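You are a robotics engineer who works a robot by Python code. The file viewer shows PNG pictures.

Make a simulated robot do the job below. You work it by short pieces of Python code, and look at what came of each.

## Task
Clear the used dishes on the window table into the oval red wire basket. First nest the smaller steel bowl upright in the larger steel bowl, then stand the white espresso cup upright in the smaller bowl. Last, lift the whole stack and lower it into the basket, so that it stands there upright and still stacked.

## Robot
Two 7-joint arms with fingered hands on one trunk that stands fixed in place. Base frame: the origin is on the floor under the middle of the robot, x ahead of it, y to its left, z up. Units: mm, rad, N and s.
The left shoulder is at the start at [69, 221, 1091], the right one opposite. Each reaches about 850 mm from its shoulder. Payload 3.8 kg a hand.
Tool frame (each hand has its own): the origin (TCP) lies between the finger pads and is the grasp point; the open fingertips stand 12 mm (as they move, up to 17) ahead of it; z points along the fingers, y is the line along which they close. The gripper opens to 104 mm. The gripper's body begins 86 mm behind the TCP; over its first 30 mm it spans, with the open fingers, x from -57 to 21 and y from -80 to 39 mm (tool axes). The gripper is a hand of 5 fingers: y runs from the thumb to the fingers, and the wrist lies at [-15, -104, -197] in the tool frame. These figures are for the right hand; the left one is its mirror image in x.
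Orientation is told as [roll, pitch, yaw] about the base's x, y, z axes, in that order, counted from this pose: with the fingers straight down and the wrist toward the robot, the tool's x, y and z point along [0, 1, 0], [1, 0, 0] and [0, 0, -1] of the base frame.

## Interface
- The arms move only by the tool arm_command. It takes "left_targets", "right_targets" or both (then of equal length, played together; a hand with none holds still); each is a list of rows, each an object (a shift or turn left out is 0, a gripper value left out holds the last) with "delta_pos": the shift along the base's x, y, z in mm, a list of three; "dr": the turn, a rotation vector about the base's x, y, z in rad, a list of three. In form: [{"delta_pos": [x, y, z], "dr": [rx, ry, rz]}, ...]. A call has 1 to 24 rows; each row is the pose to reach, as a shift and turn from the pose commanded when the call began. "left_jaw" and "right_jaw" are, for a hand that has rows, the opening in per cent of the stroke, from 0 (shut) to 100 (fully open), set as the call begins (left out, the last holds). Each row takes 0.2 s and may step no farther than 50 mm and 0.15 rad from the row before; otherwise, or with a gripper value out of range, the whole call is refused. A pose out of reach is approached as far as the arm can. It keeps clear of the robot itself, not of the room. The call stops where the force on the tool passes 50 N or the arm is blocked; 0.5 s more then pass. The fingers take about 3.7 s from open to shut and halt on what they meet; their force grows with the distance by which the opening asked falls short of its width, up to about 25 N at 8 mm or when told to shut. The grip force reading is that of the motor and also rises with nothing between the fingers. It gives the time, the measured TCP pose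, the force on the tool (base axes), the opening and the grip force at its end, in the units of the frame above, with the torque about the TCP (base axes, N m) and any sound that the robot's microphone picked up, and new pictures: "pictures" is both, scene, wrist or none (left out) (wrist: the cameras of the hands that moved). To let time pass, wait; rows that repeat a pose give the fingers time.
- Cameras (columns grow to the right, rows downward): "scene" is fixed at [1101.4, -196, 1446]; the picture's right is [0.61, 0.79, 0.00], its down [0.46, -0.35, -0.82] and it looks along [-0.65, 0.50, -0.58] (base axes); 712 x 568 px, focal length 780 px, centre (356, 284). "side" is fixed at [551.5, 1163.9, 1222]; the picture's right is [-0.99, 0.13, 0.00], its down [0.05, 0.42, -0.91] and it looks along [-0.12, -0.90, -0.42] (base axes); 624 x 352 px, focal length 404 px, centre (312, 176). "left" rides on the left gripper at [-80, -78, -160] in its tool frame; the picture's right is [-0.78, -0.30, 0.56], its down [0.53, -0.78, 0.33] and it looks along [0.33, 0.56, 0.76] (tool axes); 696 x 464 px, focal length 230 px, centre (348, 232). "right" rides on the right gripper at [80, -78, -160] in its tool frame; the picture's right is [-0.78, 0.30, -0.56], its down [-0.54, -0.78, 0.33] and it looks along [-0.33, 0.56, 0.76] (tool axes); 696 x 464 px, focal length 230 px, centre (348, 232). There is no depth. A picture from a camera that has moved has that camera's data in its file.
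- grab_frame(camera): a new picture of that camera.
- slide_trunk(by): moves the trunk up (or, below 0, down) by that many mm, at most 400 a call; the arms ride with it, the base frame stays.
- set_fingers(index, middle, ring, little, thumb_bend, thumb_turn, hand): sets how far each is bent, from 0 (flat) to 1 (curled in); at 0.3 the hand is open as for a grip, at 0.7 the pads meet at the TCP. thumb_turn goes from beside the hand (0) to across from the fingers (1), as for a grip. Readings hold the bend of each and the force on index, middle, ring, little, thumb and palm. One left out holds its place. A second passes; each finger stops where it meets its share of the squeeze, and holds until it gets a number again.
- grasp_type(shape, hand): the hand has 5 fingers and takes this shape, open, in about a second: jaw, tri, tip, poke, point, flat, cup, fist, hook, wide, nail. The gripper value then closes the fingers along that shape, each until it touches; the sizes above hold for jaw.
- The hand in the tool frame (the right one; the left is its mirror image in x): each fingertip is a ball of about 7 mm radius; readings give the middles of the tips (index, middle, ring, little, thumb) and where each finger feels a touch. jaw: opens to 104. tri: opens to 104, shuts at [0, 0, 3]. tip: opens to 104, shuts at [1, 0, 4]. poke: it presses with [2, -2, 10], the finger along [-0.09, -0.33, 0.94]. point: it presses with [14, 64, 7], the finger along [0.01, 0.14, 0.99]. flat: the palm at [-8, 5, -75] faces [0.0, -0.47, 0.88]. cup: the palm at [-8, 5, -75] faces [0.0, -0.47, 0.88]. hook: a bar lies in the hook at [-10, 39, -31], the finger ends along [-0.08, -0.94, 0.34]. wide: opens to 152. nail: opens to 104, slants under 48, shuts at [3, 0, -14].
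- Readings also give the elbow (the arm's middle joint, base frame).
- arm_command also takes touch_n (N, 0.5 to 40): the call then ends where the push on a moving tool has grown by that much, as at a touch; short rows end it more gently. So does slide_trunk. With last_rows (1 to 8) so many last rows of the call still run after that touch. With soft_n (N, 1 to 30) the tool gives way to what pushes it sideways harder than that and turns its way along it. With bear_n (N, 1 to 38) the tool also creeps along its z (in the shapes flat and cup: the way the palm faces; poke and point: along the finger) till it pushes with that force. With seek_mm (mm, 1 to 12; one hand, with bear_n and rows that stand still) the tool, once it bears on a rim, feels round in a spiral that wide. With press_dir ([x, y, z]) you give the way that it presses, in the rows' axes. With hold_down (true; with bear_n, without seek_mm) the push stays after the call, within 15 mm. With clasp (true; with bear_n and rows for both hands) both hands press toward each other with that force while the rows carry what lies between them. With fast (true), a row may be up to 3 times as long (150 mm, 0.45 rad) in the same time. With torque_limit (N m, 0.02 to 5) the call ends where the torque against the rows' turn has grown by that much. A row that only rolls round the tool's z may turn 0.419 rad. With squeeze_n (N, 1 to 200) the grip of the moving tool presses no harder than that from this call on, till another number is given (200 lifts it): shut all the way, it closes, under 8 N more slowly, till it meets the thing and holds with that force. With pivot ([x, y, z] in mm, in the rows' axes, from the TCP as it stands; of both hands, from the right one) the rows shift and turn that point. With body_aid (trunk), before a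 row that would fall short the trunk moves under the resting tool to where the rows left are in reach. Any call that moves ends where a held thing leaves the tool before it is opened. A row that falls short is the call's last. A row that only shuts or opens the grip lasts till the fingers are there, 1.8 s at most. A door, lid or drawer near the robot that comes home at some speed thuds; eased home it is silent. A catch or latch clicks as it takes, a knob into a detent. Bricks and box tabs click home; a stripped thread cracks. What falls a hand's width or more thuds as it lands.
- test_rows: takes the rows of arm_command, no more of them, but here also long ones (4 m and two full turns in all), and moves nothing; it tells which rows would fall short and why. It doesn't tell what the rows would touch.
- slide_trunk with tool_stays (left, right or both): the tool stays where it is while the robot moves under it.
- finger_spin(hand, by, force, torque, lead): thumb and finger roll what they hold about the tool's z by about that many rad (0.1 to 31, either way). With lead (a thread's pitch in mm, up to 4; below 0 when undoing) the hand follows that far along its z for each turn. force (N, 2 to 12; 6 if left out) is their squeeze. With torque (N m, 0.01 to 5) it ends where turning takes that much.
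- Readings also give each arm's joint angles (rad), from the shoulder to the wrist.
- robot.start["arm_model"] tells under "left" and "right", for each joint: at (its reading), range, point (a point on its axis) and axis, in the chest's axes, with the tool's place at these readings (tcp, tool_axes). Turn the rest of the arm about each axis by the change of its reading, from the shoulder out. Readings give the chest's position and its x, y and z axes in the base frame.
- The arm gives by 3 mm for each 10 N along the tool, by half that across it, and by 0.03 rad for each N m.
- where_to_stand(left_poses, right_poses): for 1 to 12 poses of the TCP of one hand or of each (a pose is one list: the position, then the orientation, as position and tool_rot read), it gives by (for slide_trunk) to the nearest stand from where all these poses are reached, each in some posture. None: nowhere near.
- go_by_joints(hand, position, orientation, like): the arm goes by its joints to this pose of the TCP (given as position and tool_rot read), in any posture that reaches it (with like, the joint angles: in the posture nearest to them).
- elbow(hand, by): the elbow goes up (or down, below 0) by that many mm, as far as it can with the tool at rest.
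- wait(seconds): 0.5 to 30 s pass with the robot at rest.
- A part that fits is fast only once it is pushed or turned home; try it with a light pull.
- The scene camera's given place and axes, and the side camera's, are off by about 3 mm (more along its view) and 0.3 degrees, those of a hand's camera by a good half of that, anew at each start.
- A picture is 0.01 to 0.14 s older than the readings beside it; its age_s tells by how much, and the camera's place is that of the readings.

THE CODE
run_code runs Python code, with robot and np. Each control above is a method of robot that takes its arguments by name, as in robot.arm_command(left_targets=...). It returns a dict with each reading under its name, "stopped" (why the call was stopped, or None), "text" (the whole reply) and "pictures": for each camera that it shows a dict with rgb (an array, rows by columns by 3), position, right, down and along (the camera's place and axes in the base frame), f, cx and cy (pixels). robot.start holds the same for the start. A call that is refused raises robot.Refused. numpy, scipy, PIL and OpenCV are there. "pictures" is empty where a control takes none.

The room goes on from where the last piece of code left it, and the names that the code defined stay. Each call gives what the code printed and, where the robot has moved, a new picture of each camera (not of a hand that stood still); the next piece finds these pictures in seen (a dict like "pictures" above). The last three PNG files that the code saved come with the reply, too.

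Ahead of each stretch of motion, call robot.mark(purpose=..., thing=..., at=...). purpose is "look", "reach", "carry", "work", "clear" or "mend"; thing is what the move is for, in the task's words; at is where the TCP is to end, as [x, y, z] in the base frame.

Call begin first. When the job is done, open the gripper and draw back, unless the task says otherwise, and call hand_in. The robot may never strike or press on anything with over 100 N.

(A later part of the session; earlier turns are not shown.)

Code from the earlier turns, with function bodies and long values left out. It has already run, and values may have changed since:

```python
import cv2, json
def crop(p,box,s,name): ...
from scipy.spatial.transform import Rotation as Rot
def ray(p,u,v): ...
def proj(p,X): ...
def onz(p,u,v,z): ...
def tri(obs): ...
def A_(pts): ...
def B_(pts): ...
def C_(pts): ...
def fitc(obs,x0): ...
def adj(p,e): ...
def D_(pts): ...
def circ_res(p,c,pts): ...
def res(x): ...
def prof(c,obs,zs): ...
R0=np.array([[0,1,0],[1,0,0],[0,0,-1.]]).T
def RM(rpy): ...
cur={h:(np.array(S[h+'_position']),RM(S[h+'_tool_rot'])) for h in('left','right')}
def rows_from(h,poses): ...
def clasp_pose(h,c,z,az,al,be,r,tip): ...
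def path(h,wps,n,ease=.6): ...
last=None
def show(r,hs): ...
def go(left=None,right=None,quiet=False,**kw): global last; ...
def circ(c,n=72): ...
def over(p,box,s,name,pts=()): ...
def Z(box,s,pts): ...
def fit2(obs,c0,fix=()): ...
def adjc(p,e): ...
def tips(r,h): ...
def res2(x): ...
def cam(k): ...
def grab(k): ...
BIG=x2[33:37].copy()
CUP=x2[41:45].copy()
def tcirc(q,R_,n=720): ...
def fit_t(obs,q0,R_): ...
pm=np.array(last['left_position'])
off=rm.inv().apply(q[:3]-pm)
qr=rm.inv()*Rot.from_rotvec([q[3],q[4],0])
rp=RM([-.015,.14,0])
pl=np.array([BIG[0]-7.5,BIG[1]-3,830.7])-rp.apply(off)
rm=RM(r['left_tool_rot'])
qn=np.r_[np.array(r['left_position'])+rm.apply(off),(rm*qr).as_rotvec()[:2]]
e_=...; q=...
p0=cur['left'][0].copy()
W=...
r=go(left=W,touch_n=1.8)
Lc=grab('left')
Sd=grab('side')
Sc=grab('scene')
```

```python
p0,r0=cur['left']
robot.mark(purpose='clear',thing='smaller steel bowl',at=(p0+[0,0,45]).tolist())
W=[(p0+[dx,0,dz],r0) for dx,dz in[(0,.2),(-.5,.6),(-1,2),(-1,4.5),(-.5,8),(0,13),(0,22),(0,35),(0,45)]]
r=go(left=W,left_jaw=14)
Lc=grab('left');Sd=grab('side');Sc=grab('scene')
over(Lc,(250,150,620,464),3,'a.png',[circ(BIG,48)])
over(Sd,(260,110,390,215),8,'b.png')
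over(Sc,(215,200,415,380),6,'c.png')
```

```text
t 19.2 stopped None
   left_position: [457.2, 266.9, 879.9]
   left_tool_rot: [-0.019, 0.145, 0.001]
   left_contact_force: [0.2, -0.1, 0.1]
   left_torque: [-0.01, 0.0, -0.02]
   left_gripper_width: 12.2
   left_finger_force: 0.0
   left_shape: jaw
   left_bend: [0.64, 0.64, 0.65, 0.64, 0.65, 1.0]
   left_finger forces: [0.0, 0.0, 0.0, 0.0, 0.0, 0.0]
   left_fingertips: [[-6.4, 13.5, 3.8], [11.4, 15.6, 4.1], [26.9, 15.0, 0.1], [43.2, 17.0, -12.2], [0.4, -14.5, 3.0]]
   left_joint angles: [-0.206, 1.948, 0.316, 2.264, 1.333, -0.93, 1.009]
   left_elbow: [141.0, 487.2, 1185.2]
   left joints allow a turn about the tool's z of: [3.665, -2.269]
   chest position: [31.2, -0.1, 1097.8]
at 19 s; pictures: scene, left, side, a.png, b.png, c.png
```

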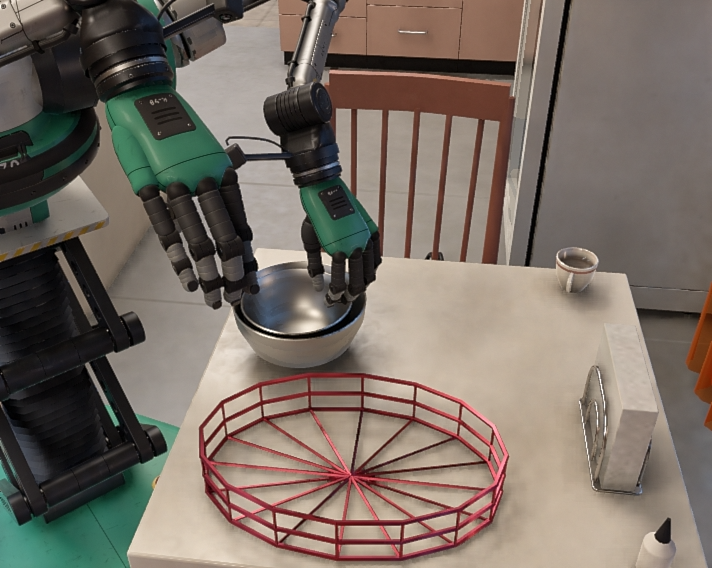

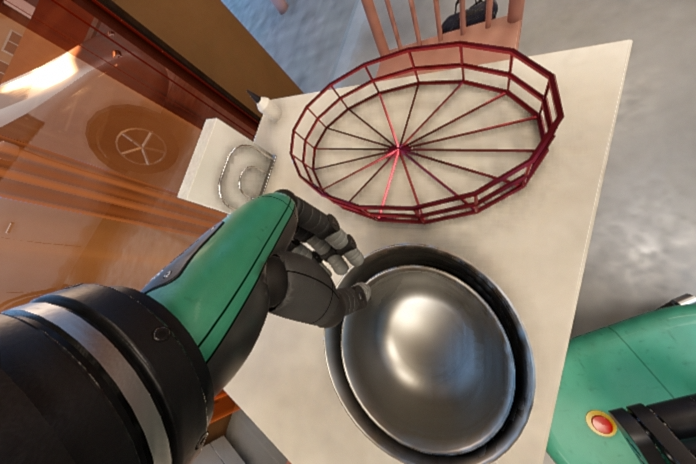

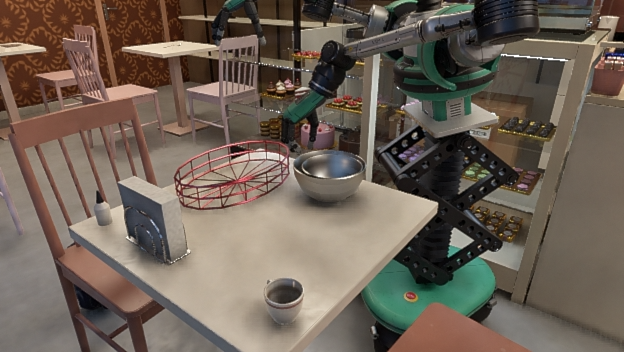

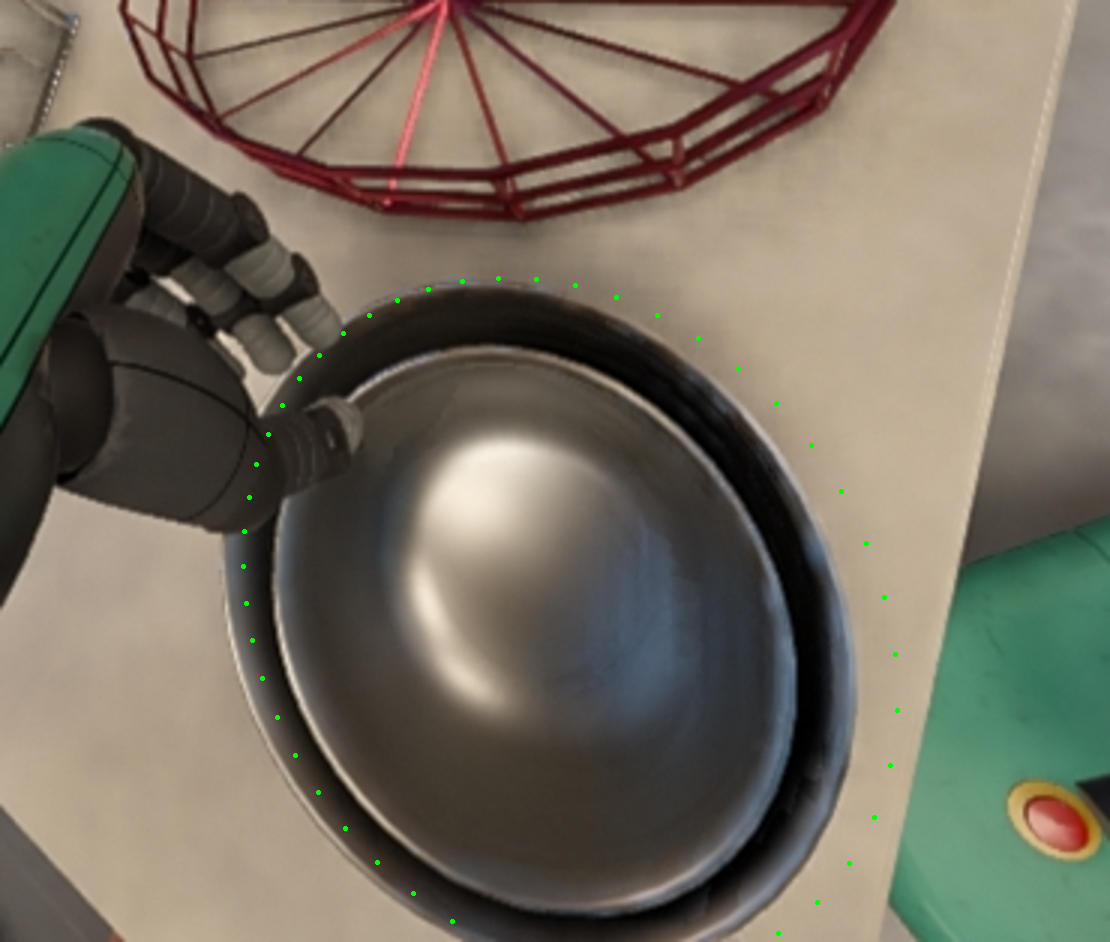

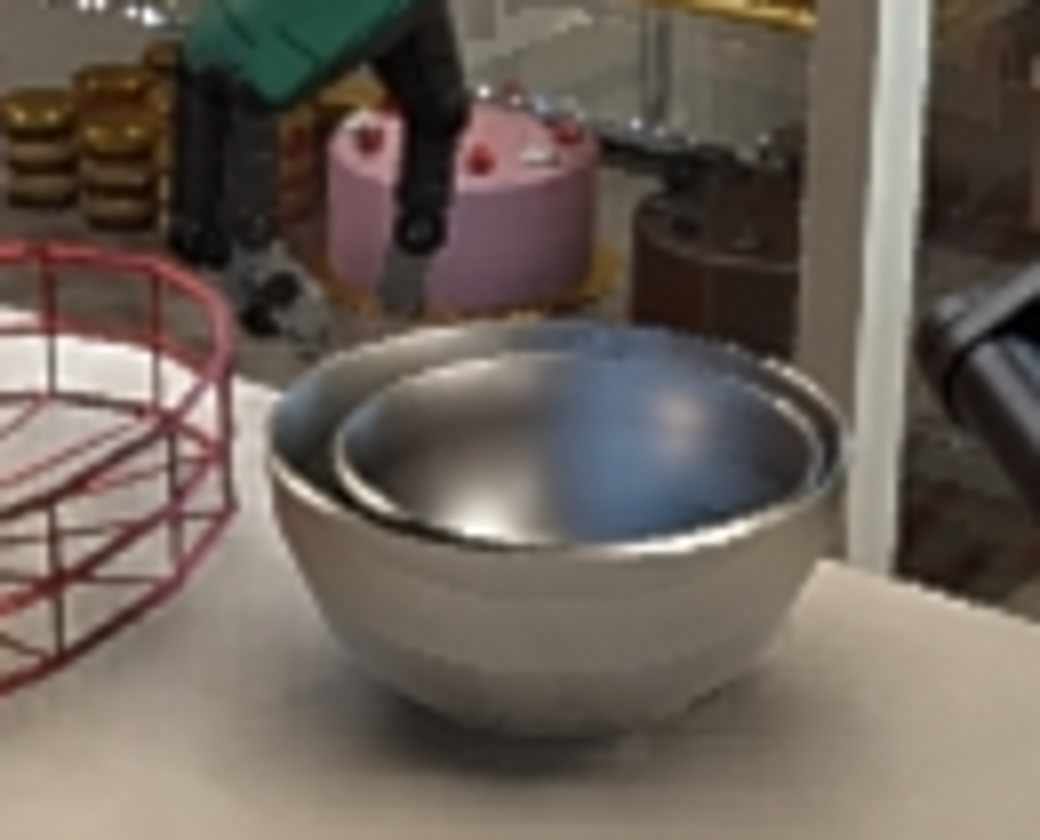

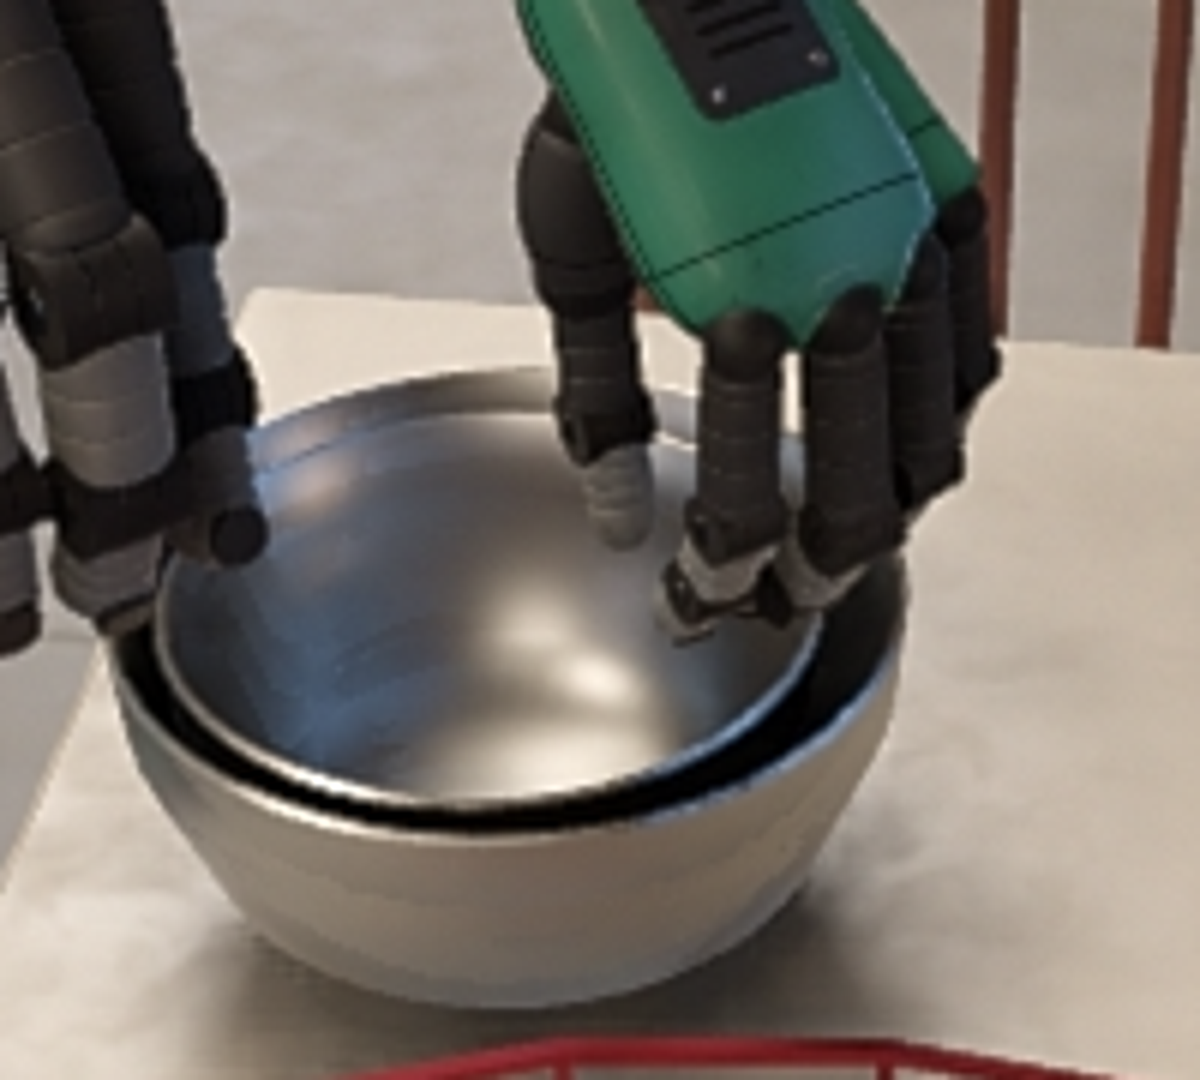

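```python
qs,e_=fit_t([(Lc,Z((250,150),3,[(380,375),(490,345),(620,380),(730,480),(797,680),(760,840),(600,913),(420,865),(310,735),(274,580)])),
(Sd,Z((260,110),8,[(333,450),(420,372),(540,350),(400,520),(825,455)])),
(Sc,Z((215,200),6,[(154,630),(250,757),(470,813),(680,772),(820,640),(480,411)]))],[390,262,826,0,0],74.)
print(qs,np.degrees(qs[3:]),e_)
BIG,e_=fit2([(Lc,Z((250,150),3,[(370,298),(480,279),(640,322),(770,440),(857,690),(820,860),(430,925),(290,780),(224,580)])),(Sc,Z((215,200),6,[(480,367),(910,600),(490,847),(250,795),(780,772)])),(Sd,Z((260,110),8,[(265,440),(560,319),(846,440),(600,560),(400,537)]))],BIG,(3,));print(BIG,e_)
print(proj(Sc,CUP[:3]),proj(Sd,CUP[:3]))
rc=RM([0,0,.25])
gc=np.array([CUP[0],CUP[1],CUP[2]-12.5])-rc.apply(R0@[3,0,0])
robot.mark(purpose='reach',thing='white espresso cup',at=gc.tolist())
r=go(left=path('left',[([490,450,900],RM([0,.07,.13])),(gc+[-3,-15,75],rc),(gc+[0,0,45],rc)],17),left_jaw=84)
Lc=grab('left');Sd=grab('side');Sc=grab('scene')
over(Lc,(270,200,430,360),6,'a.png',[circ(CUP,24)])
over(Sd,(220,200,350,335),7,'b.png',[circ(CUP,24)])
over(Sc,(510,170,650,310),6,'c.png',[circ(CUP,24)])
```

```text
[388.2  263.63 827.88   0.02   0.04] [1.01 2.24] [ 0.4  0.5  0.7  0.4 -0.5  2.9 -1.8  1.3  1.5  0.8 -0.2  0.1 -0.   1.   1.6 -0.1 -0.2  0.1  0.7  1.6 -2. ]
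[394.45 264.61 833.19  89.12] [ 2.3  0.6  0.4 -0.7 -0.8  2.3  1.  -0.4  0.1 -0.   0.7  1.2 -0.   0.9 -0.2 -0.4 -0.1  1.7  1.1]
[577.38 258.2 ] [284.13 290.52]
t 23.2 stopped None
   left_position: [530.7, 674.0, 835.3]
   left_tool_rot: [0.002, -0.003, 0.248]
   left_contact_force: [0.2, -0.2, 0.9]
   left_torque: [-0.02, -0.01, 0.05]
   left_gripper_width: 84.5
   left_finger_force: 0.0
   left_shape: jaw
   left_bend: [0.37, 0.37, 0.36, 0.37, 0.38, 0.98]
   left_finger forces: [0.1, 0.1, 0.0, 0.0, 0.1, 0.0]
   left_fingertips: [[-6.3, 49.8, 3.3], [10.6, 50.7, 2.5], [27.0, 51.1, -0.2], [43.5, 51.3, -16.0], [-0.3, -52.6, 2.7]]
   left_joint angles: [0.675, 1.215, -0.152, 1.026, 1.269, -1.049, -0.244]
   left_elbow: [143.9, 491.3, 1005.4]
   left joints allow a turn about the tool's z of: [0.524, -1.745]
   chest position: [30.8, -0.1, 1098.3]
at 23 s; pictures: scene, left, side, a.png, b.png, c.png
```

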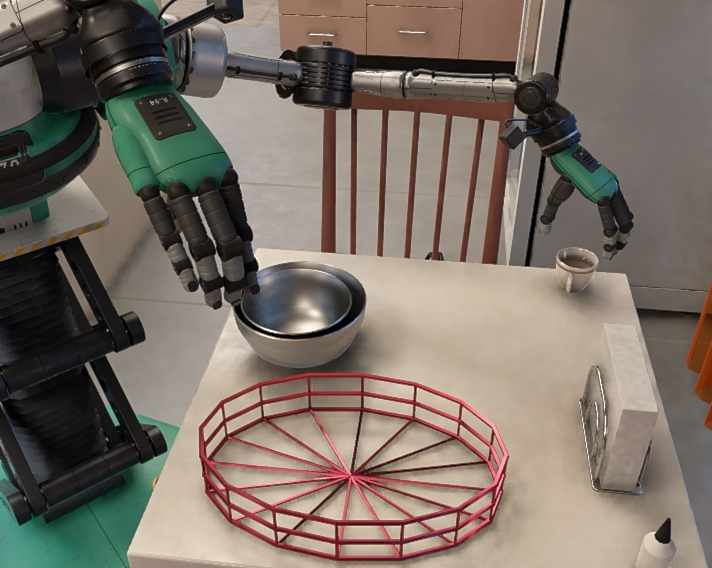

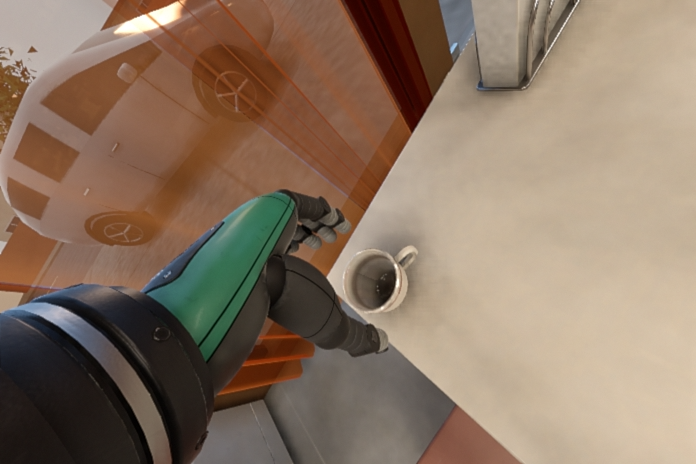

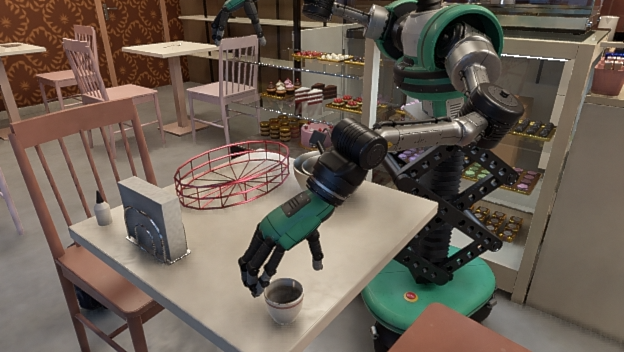

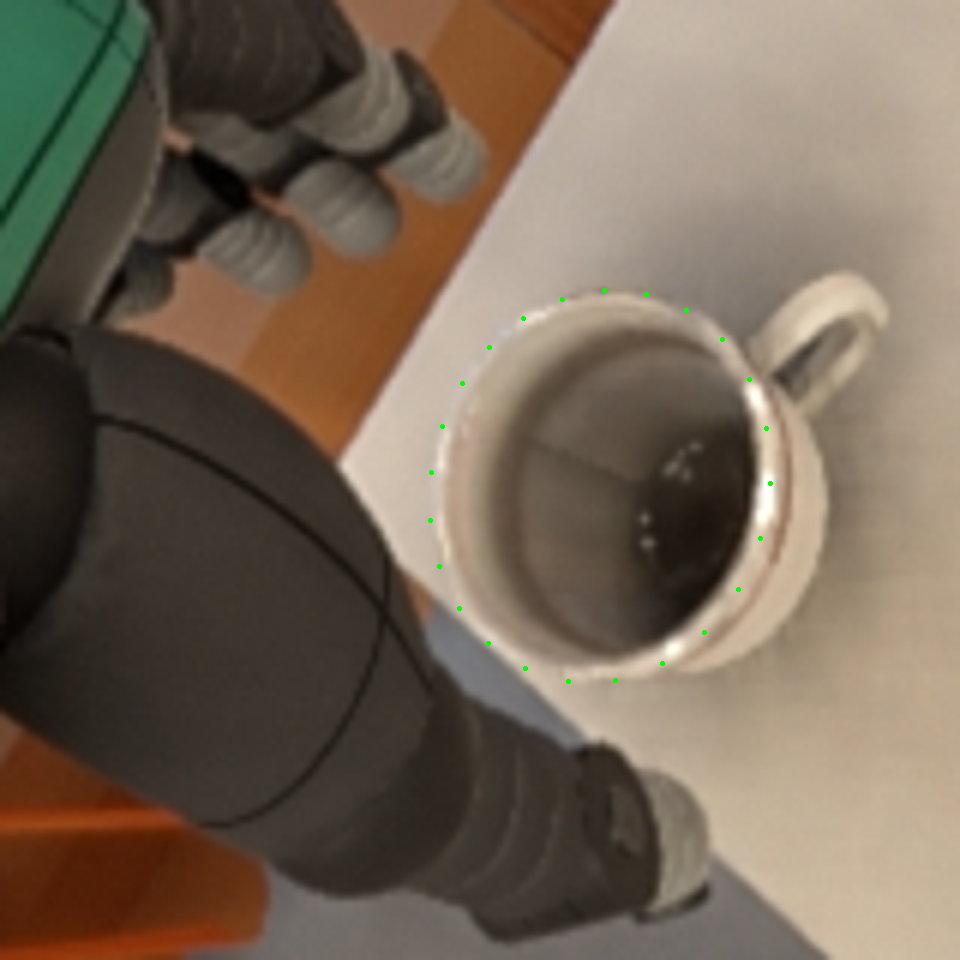

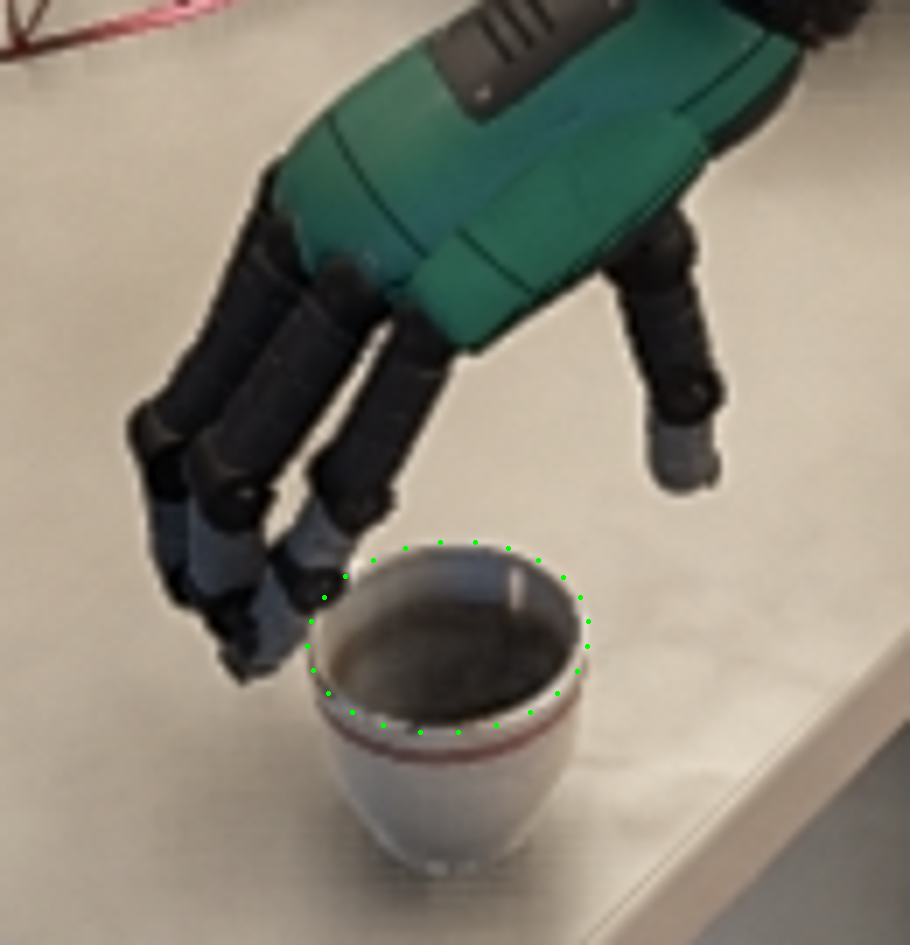

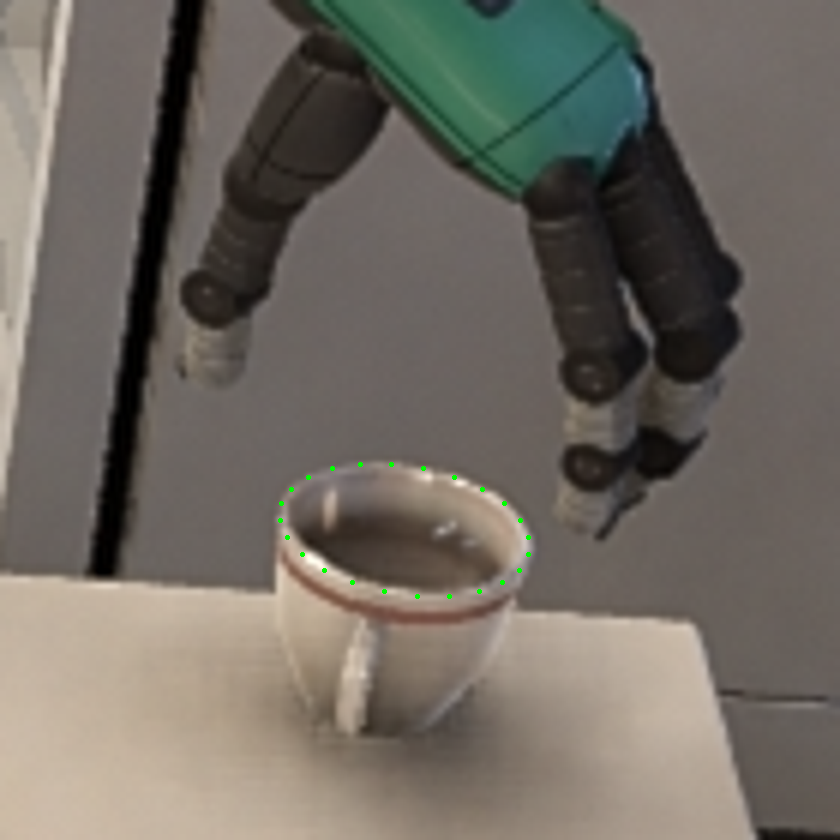

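```python
gc2=gc+[2,-1.5,3]
robot.mark(purpose='reach',thing='white espresso cup',at=gc2.tolist())
r=go(left=path('left',[(gc2,rc)],5),left_jaw=72,quiet=True);print(r['left_position'],r['left_finger forces'],r['stopped'])
Lc=grab('left');over(Lc,(270,180,430,340),5,'c.png',[circ(CUP,24)])
S2=grab('scene');chg=(np.abs(cv2.GaussianBlur(S2['rgb'][275:296,560:590].astype(float)-Sc['rgb'][275:296,560:590],(0,0),1)).max(2)>35).mean();print(chg)
if max(r['left_finger forces'])<.6 and chg<.15:
    r=go(left=[(gc2,rc)],left_jaw=0,squeeze_n=9)
    Lc=grab('left');Sd=grab('side')
    over(Lc,(270,180,430,340),5,'a.png',[circ(CUP,24)])
    over(Sd,(220,200,350,335),7,'b.png',[circ(CUP,24)])
```

```text
[533.4, 672.7, 794.1] [0.0, 0.0, 0.0, 0.0, 0.0, 0.1] None
0.0
t 26.6 stopped None
   left_position: [533.5, 672.7, 793.9]
   left_tool_rot: [0.002, -0.001, 0.25]
   left_contact_force: [0.9, -0.1, 0.0]
   left_mean force: [-0.07, -0.06, -0.1]
   left_torque: [-0.01, -0.01, 0.0]
   left_gripper_width: 49.9
   left_finger_force: 9.3
   left_shape: jaw
   left_bend: [0.5, 0.49, 0.54, 0.54, 0.52, 1.0]
   left_finger forces: [4.6, 3.4, 0.3, 0.0, 8.0, 0.0]
   left_fingertips: [[-6.2, 33.4, 4.3], [11.0, 34.2, 4.0], [26.9, 28.4, -0.2], [41.9, 29.3, -11.5], [-1.3, -32.4, 3.3]]
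   left_touch: [[-3.5, 27.1, 3.1], [10.3, 28.3, 4.1], [22.3, 24.5, -1.3], -, [0.7, -27.1, 2.6]]
   left_joint angles: [0.654, 1.155, -0.162, 0.974, 1.253, -0.979, -0.281]
   left_elbow: [148.7, 487.3, 994.1]
   left joints allow a turn about the tool's z of: [0.349, -1.745]
   chest position: [31.0, 0.1, 1098.3]
at 27 s; pictures: scene, left, side, c.png, a.png, b.png
```

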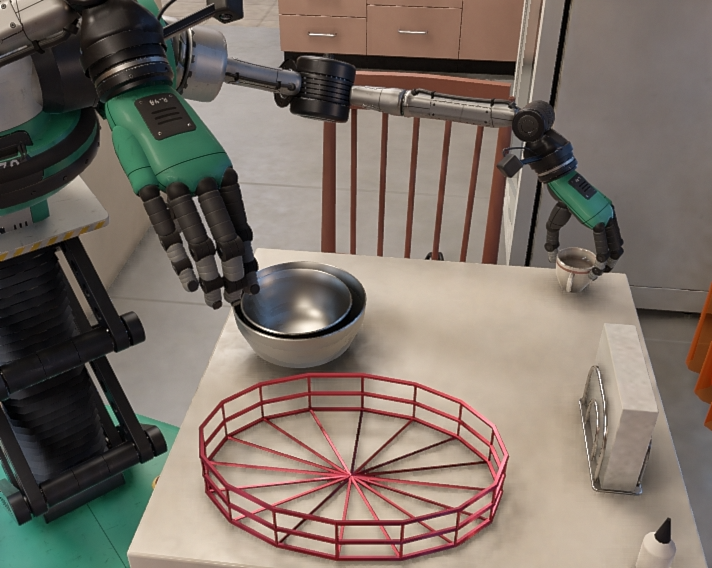

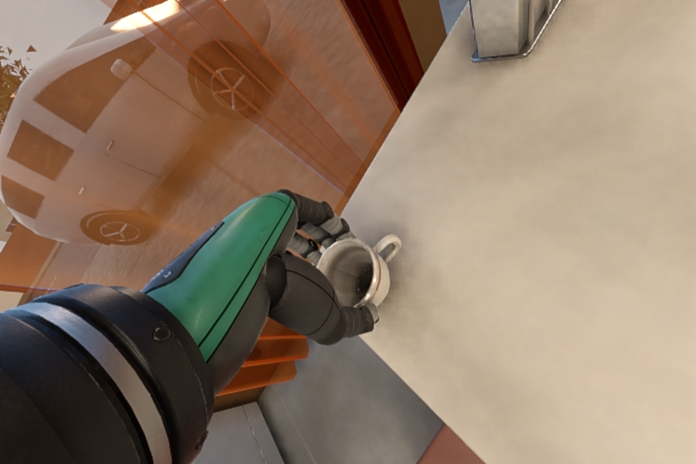

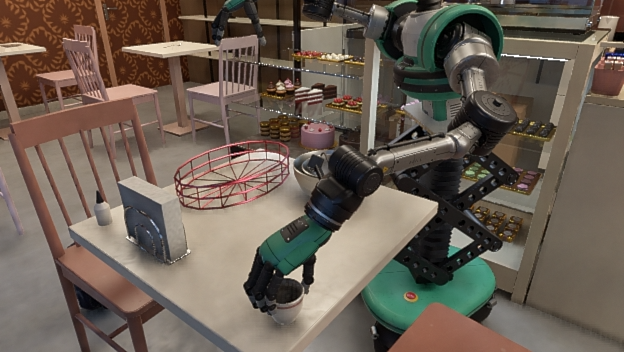

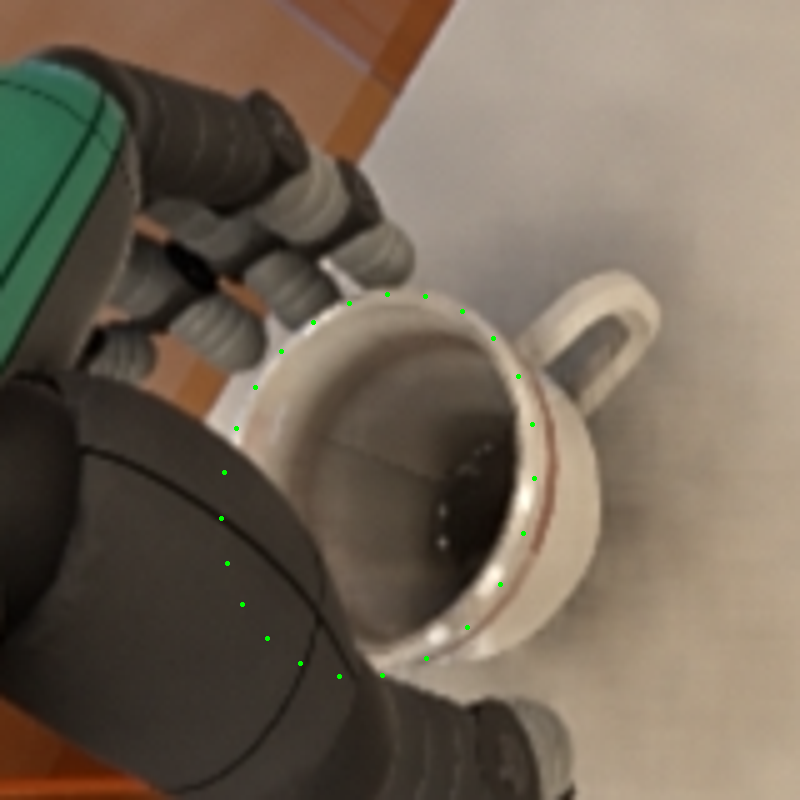

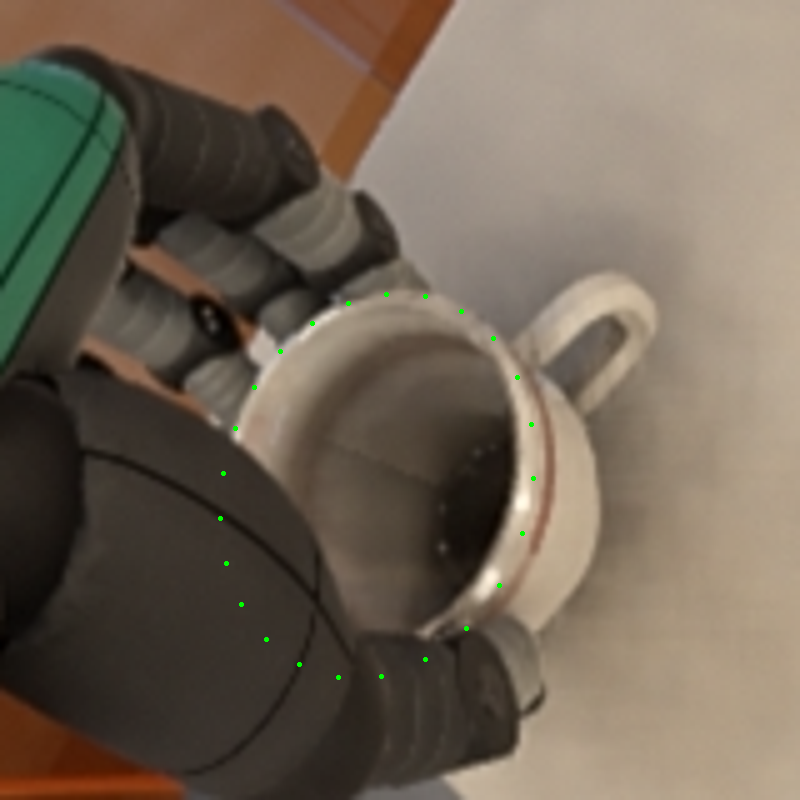

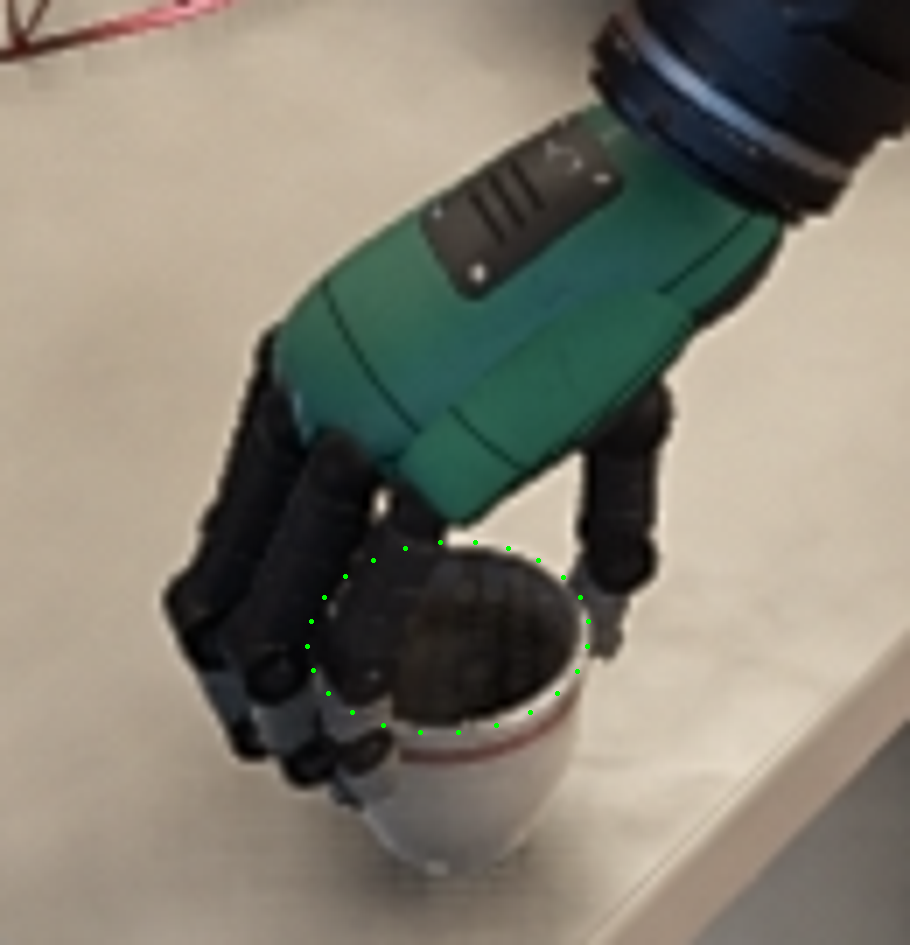

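```python
rcp=RM([0,0,-.55])
pc=np.array([387.5,264,801.5])-rcp.apply(R0@[3,0,0])
W=path('left',[(gc2+[-2,-4,40],rc),([495,580,895],RM([0,0,.05])),(pc+[8,35,108],RM([0,0,-.5])),(pc+[0,0,88],rcp)],22)
t=robot.test_rows(left_targets=rows_from('left',W+[(pc,rcp)]))['text'];print(t)
if t.startswith('every'):
    robot.mark(purpose='carry',thing='white espresso cup',at=pc.tolist())
    r=go(left=W)
    Lc=grab('left');Sd=grab('side');Sc=grab('scene')
    over(Lc,(250,150,620,464),3,'a.png',[circ(BIG,48),tcirc(qs,74,48)])
    over(Sd,(260,100,390,205),8,'b.png',[circ(BIG,48),tcirc(qs,74,48)])
    over(Sc,(215,200,415,380),6,'c.png',[circ(BIG,48),tcirc(qs,74,48)])
```

```text
every row is in reach
left fingertips at the last pose, as now bent (base frame): [[409.0, 240.0, 797.0], [418.0, 254.0, 797.0], [422.0, 271.0, 801.0], [431.0, 283.0, 813.0], [356.0, 279.0, 798.0]]
t 31.4 stopped None
   left_position: [384.9, 262.2, 889.5]
   left_tool_rot: [0.001, -0.005, -0.549]
   left_contact_force: [-1.0, -0.4, 0.0]
   left_torque: [0.03, -0.05, -0.03]
   left_gripper_width: 48.8
   left_finger_force: 8.8
   left_shape: jaw
   left_bend: [0.51, 0.5, 0.55, 0.55, 0.51, 1.0]
   left_finger forces: [4.7, 3.6, 0.6, 0.1, 8.5, 0.0]
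   left_fingertips: [[-6.0, 31.7, 3.9], [11.2, 32.7, 4.2], [26.5, 28.3, -0.1], [42.3, 29.5, -12.2], [-0.1, -33.0, 3.1]]
   left_touch: [[-4.3, 28.7, 4.0], [9.5, 27.3, 4.2], [22.1, 23.5, -0.3], -, [0.9, -28.5, 3.0]]
   left_joint angles: [-0.19, 1.03, 0.543, 2.489, 1.279, -1.358, 0.056]
   left_elbow: [41.5, 477.6, 952.7]
   left joints allow a turn about the tool's z of: [3.491, 0.0]
   chest position: [30.9, -0.1, 1098.2]
at 31 s; pictures: scene, left, side, a.png, b.png, c.png
```

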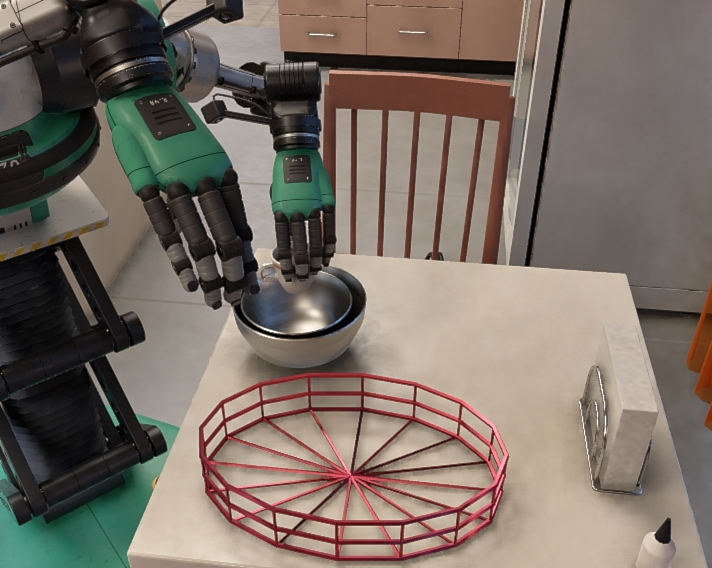

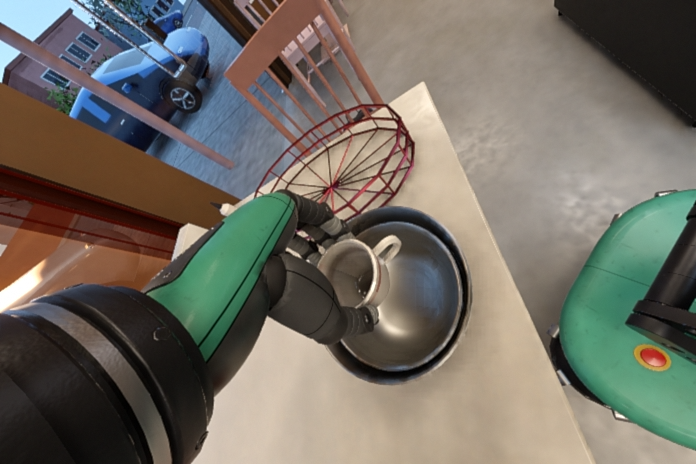

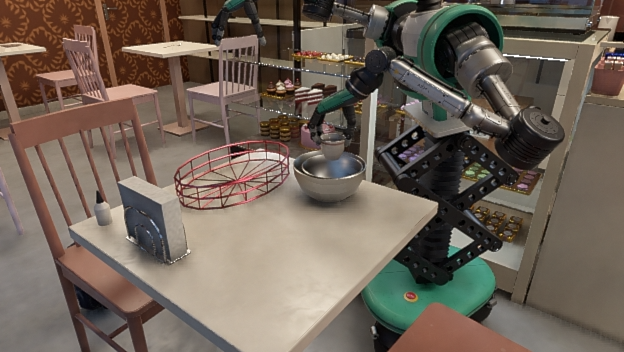

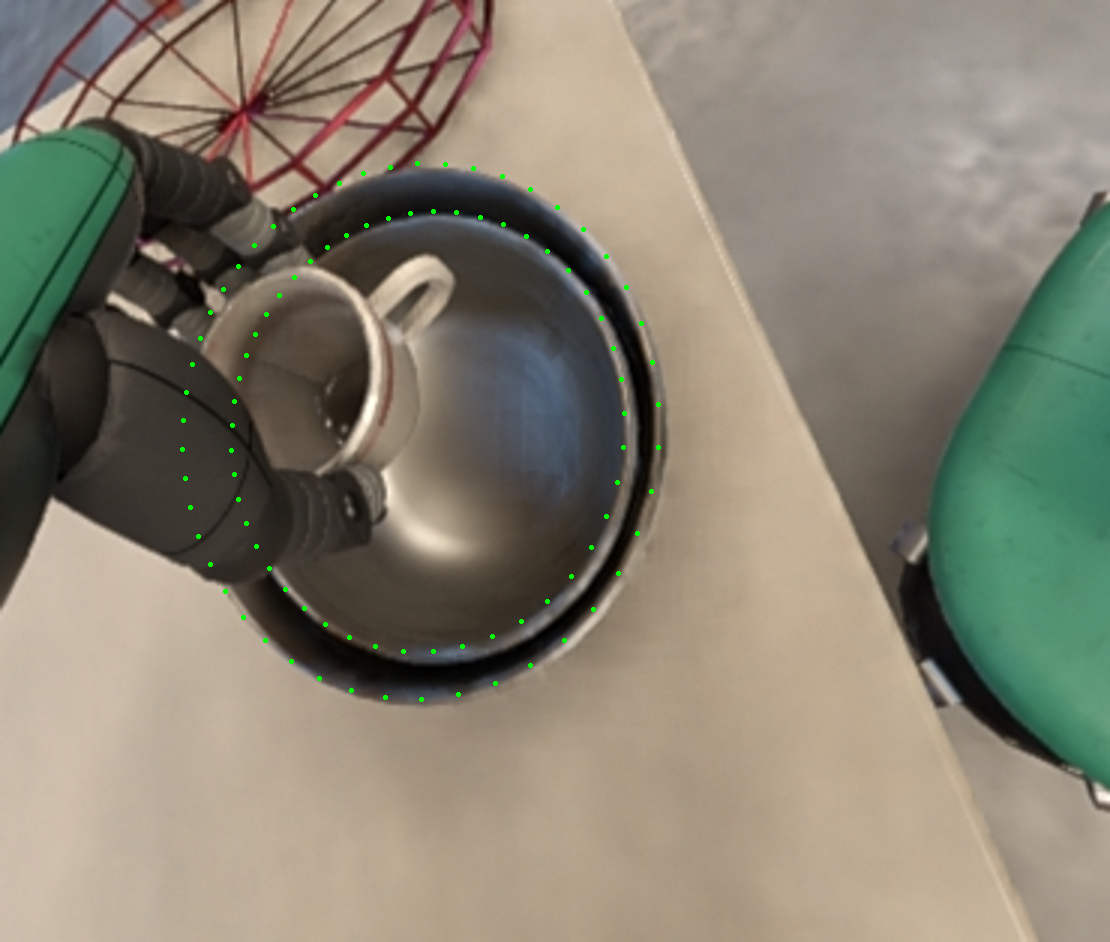

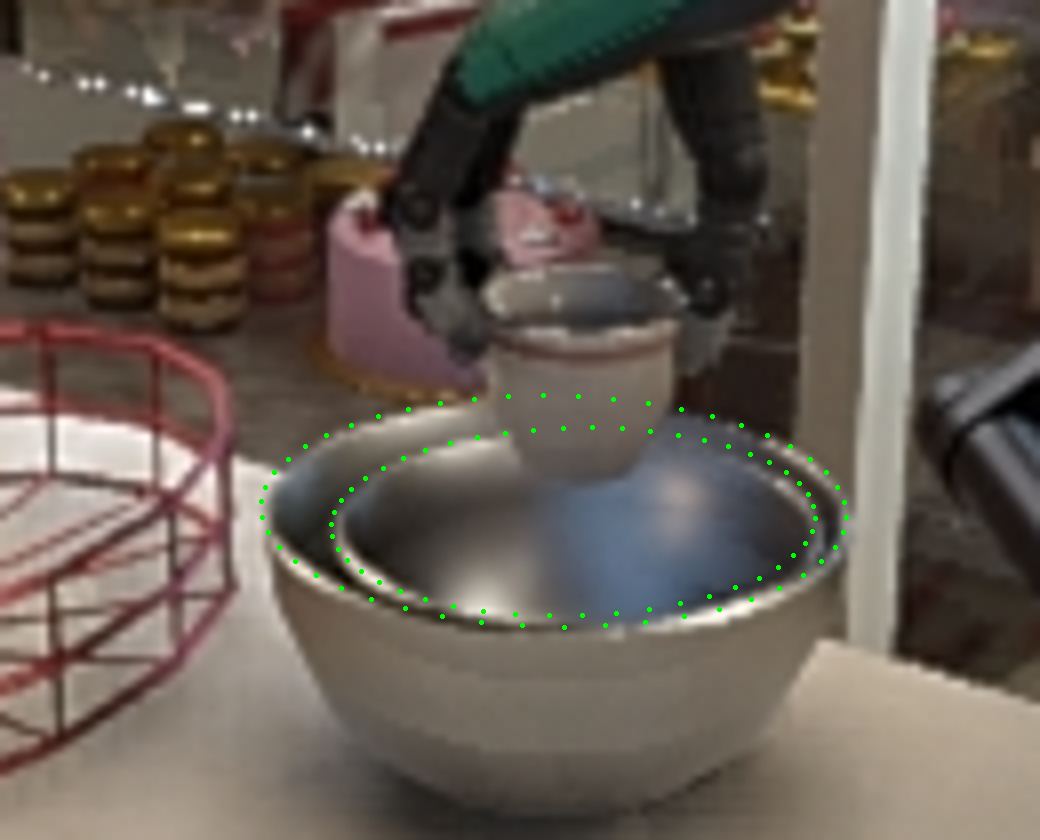

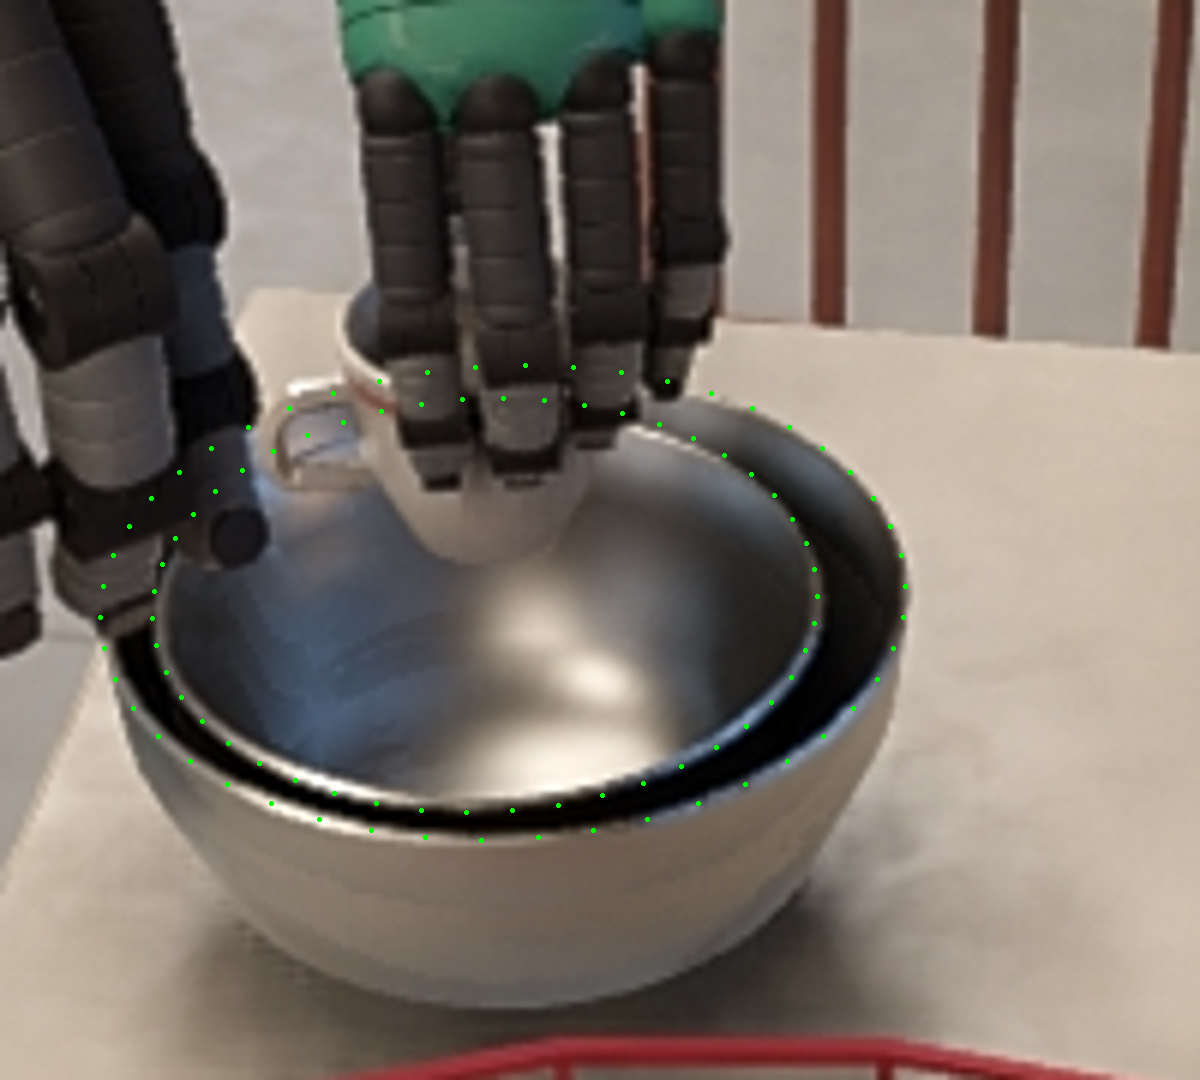

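```python
rcp=RM([0,0,-.63]);pc=pc+[-1,-1,0]
robot.mark(purpose='carry',thing='white espresso cup',at=pc.tolist())
r=go(left=path('left',[(pc+[0,0,9],rcp)],8),quiet=True);print(r['left_position'],r['left_contact_force'],r['left_finger forces'],r['stopped'])
r=go(left=[(pc+[0,0,z],rcp) for z in np.arange(7,-7,-1.5)],touch_n=2)
Lc=grab('left');Sd=grab('side');Sc=grab('scene')
over(Lc,(220,120,590,434),3,'a.png')
over(Sd,(260,100,390,205),8,'b.png')
over(Sc,(215,200,415,380),6,'c.png')
```

```text
[382.0, 264.0, 809.3] [0.5, 1.1, -1.3] [4.7, 3.5, 0.6, 0.0, 8.5, 0.0] None
t 35.5 stopped stopped in row 8 (left hand): the force on the tool changed by as much as was asked; the commanded pose now lies on the row's line, as far along as the tool got
   left_position: [383.0, 262.7, 801.7]
   left_tool_rot: [0.0, -0.002, -0.626]
   left_contact_force: [0.0, 0.1, -0.7]
   left_torque: [0.0, 0.0, 0.04]
   left_gripper_width: 48.8
   left_finger_force: 9.4
   left_shape: jaw
   left_bend: [0.51, 0.5, 0.55, 0.55, 0.51, 1.0]
   left_finger forces: [4.8, 3.7, 0.6, 0.0, 8.5, 0.1]
   left_fingertips: [[-6.0, 31.7, 3.9], [11.2, 32.7, 4.2], [26.6, 26.8, 0.2], [42.3, 29.5, -12.2], [-0.1, -33.0, 3.1]]
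   left_touch: [[-4.6, 28.4, 2.5], [9.1, 28.6, 3.8], [23.3, 24.1, 0.0], -, [1.3, -28.1, 2.5]]
   left_joint angles: [-0.323, 0.935, 0.386, 2.412, 1.127, -1.173, -0.15]
   left_elbow: [11.2, 463.6, 937.3]
   left joints allow a turn about the tool's z of: [3.491, -0.349]
   chest position: [31.0, -0.1, 1098.1]
   stopped in row 8 (left hand): the force on the tool changed by as much as was asked; the commanded pose now lies on the row's line, as far along as the tool got
at 36 s; pictures: scene, left, side, a.png, b.png, c.png
```

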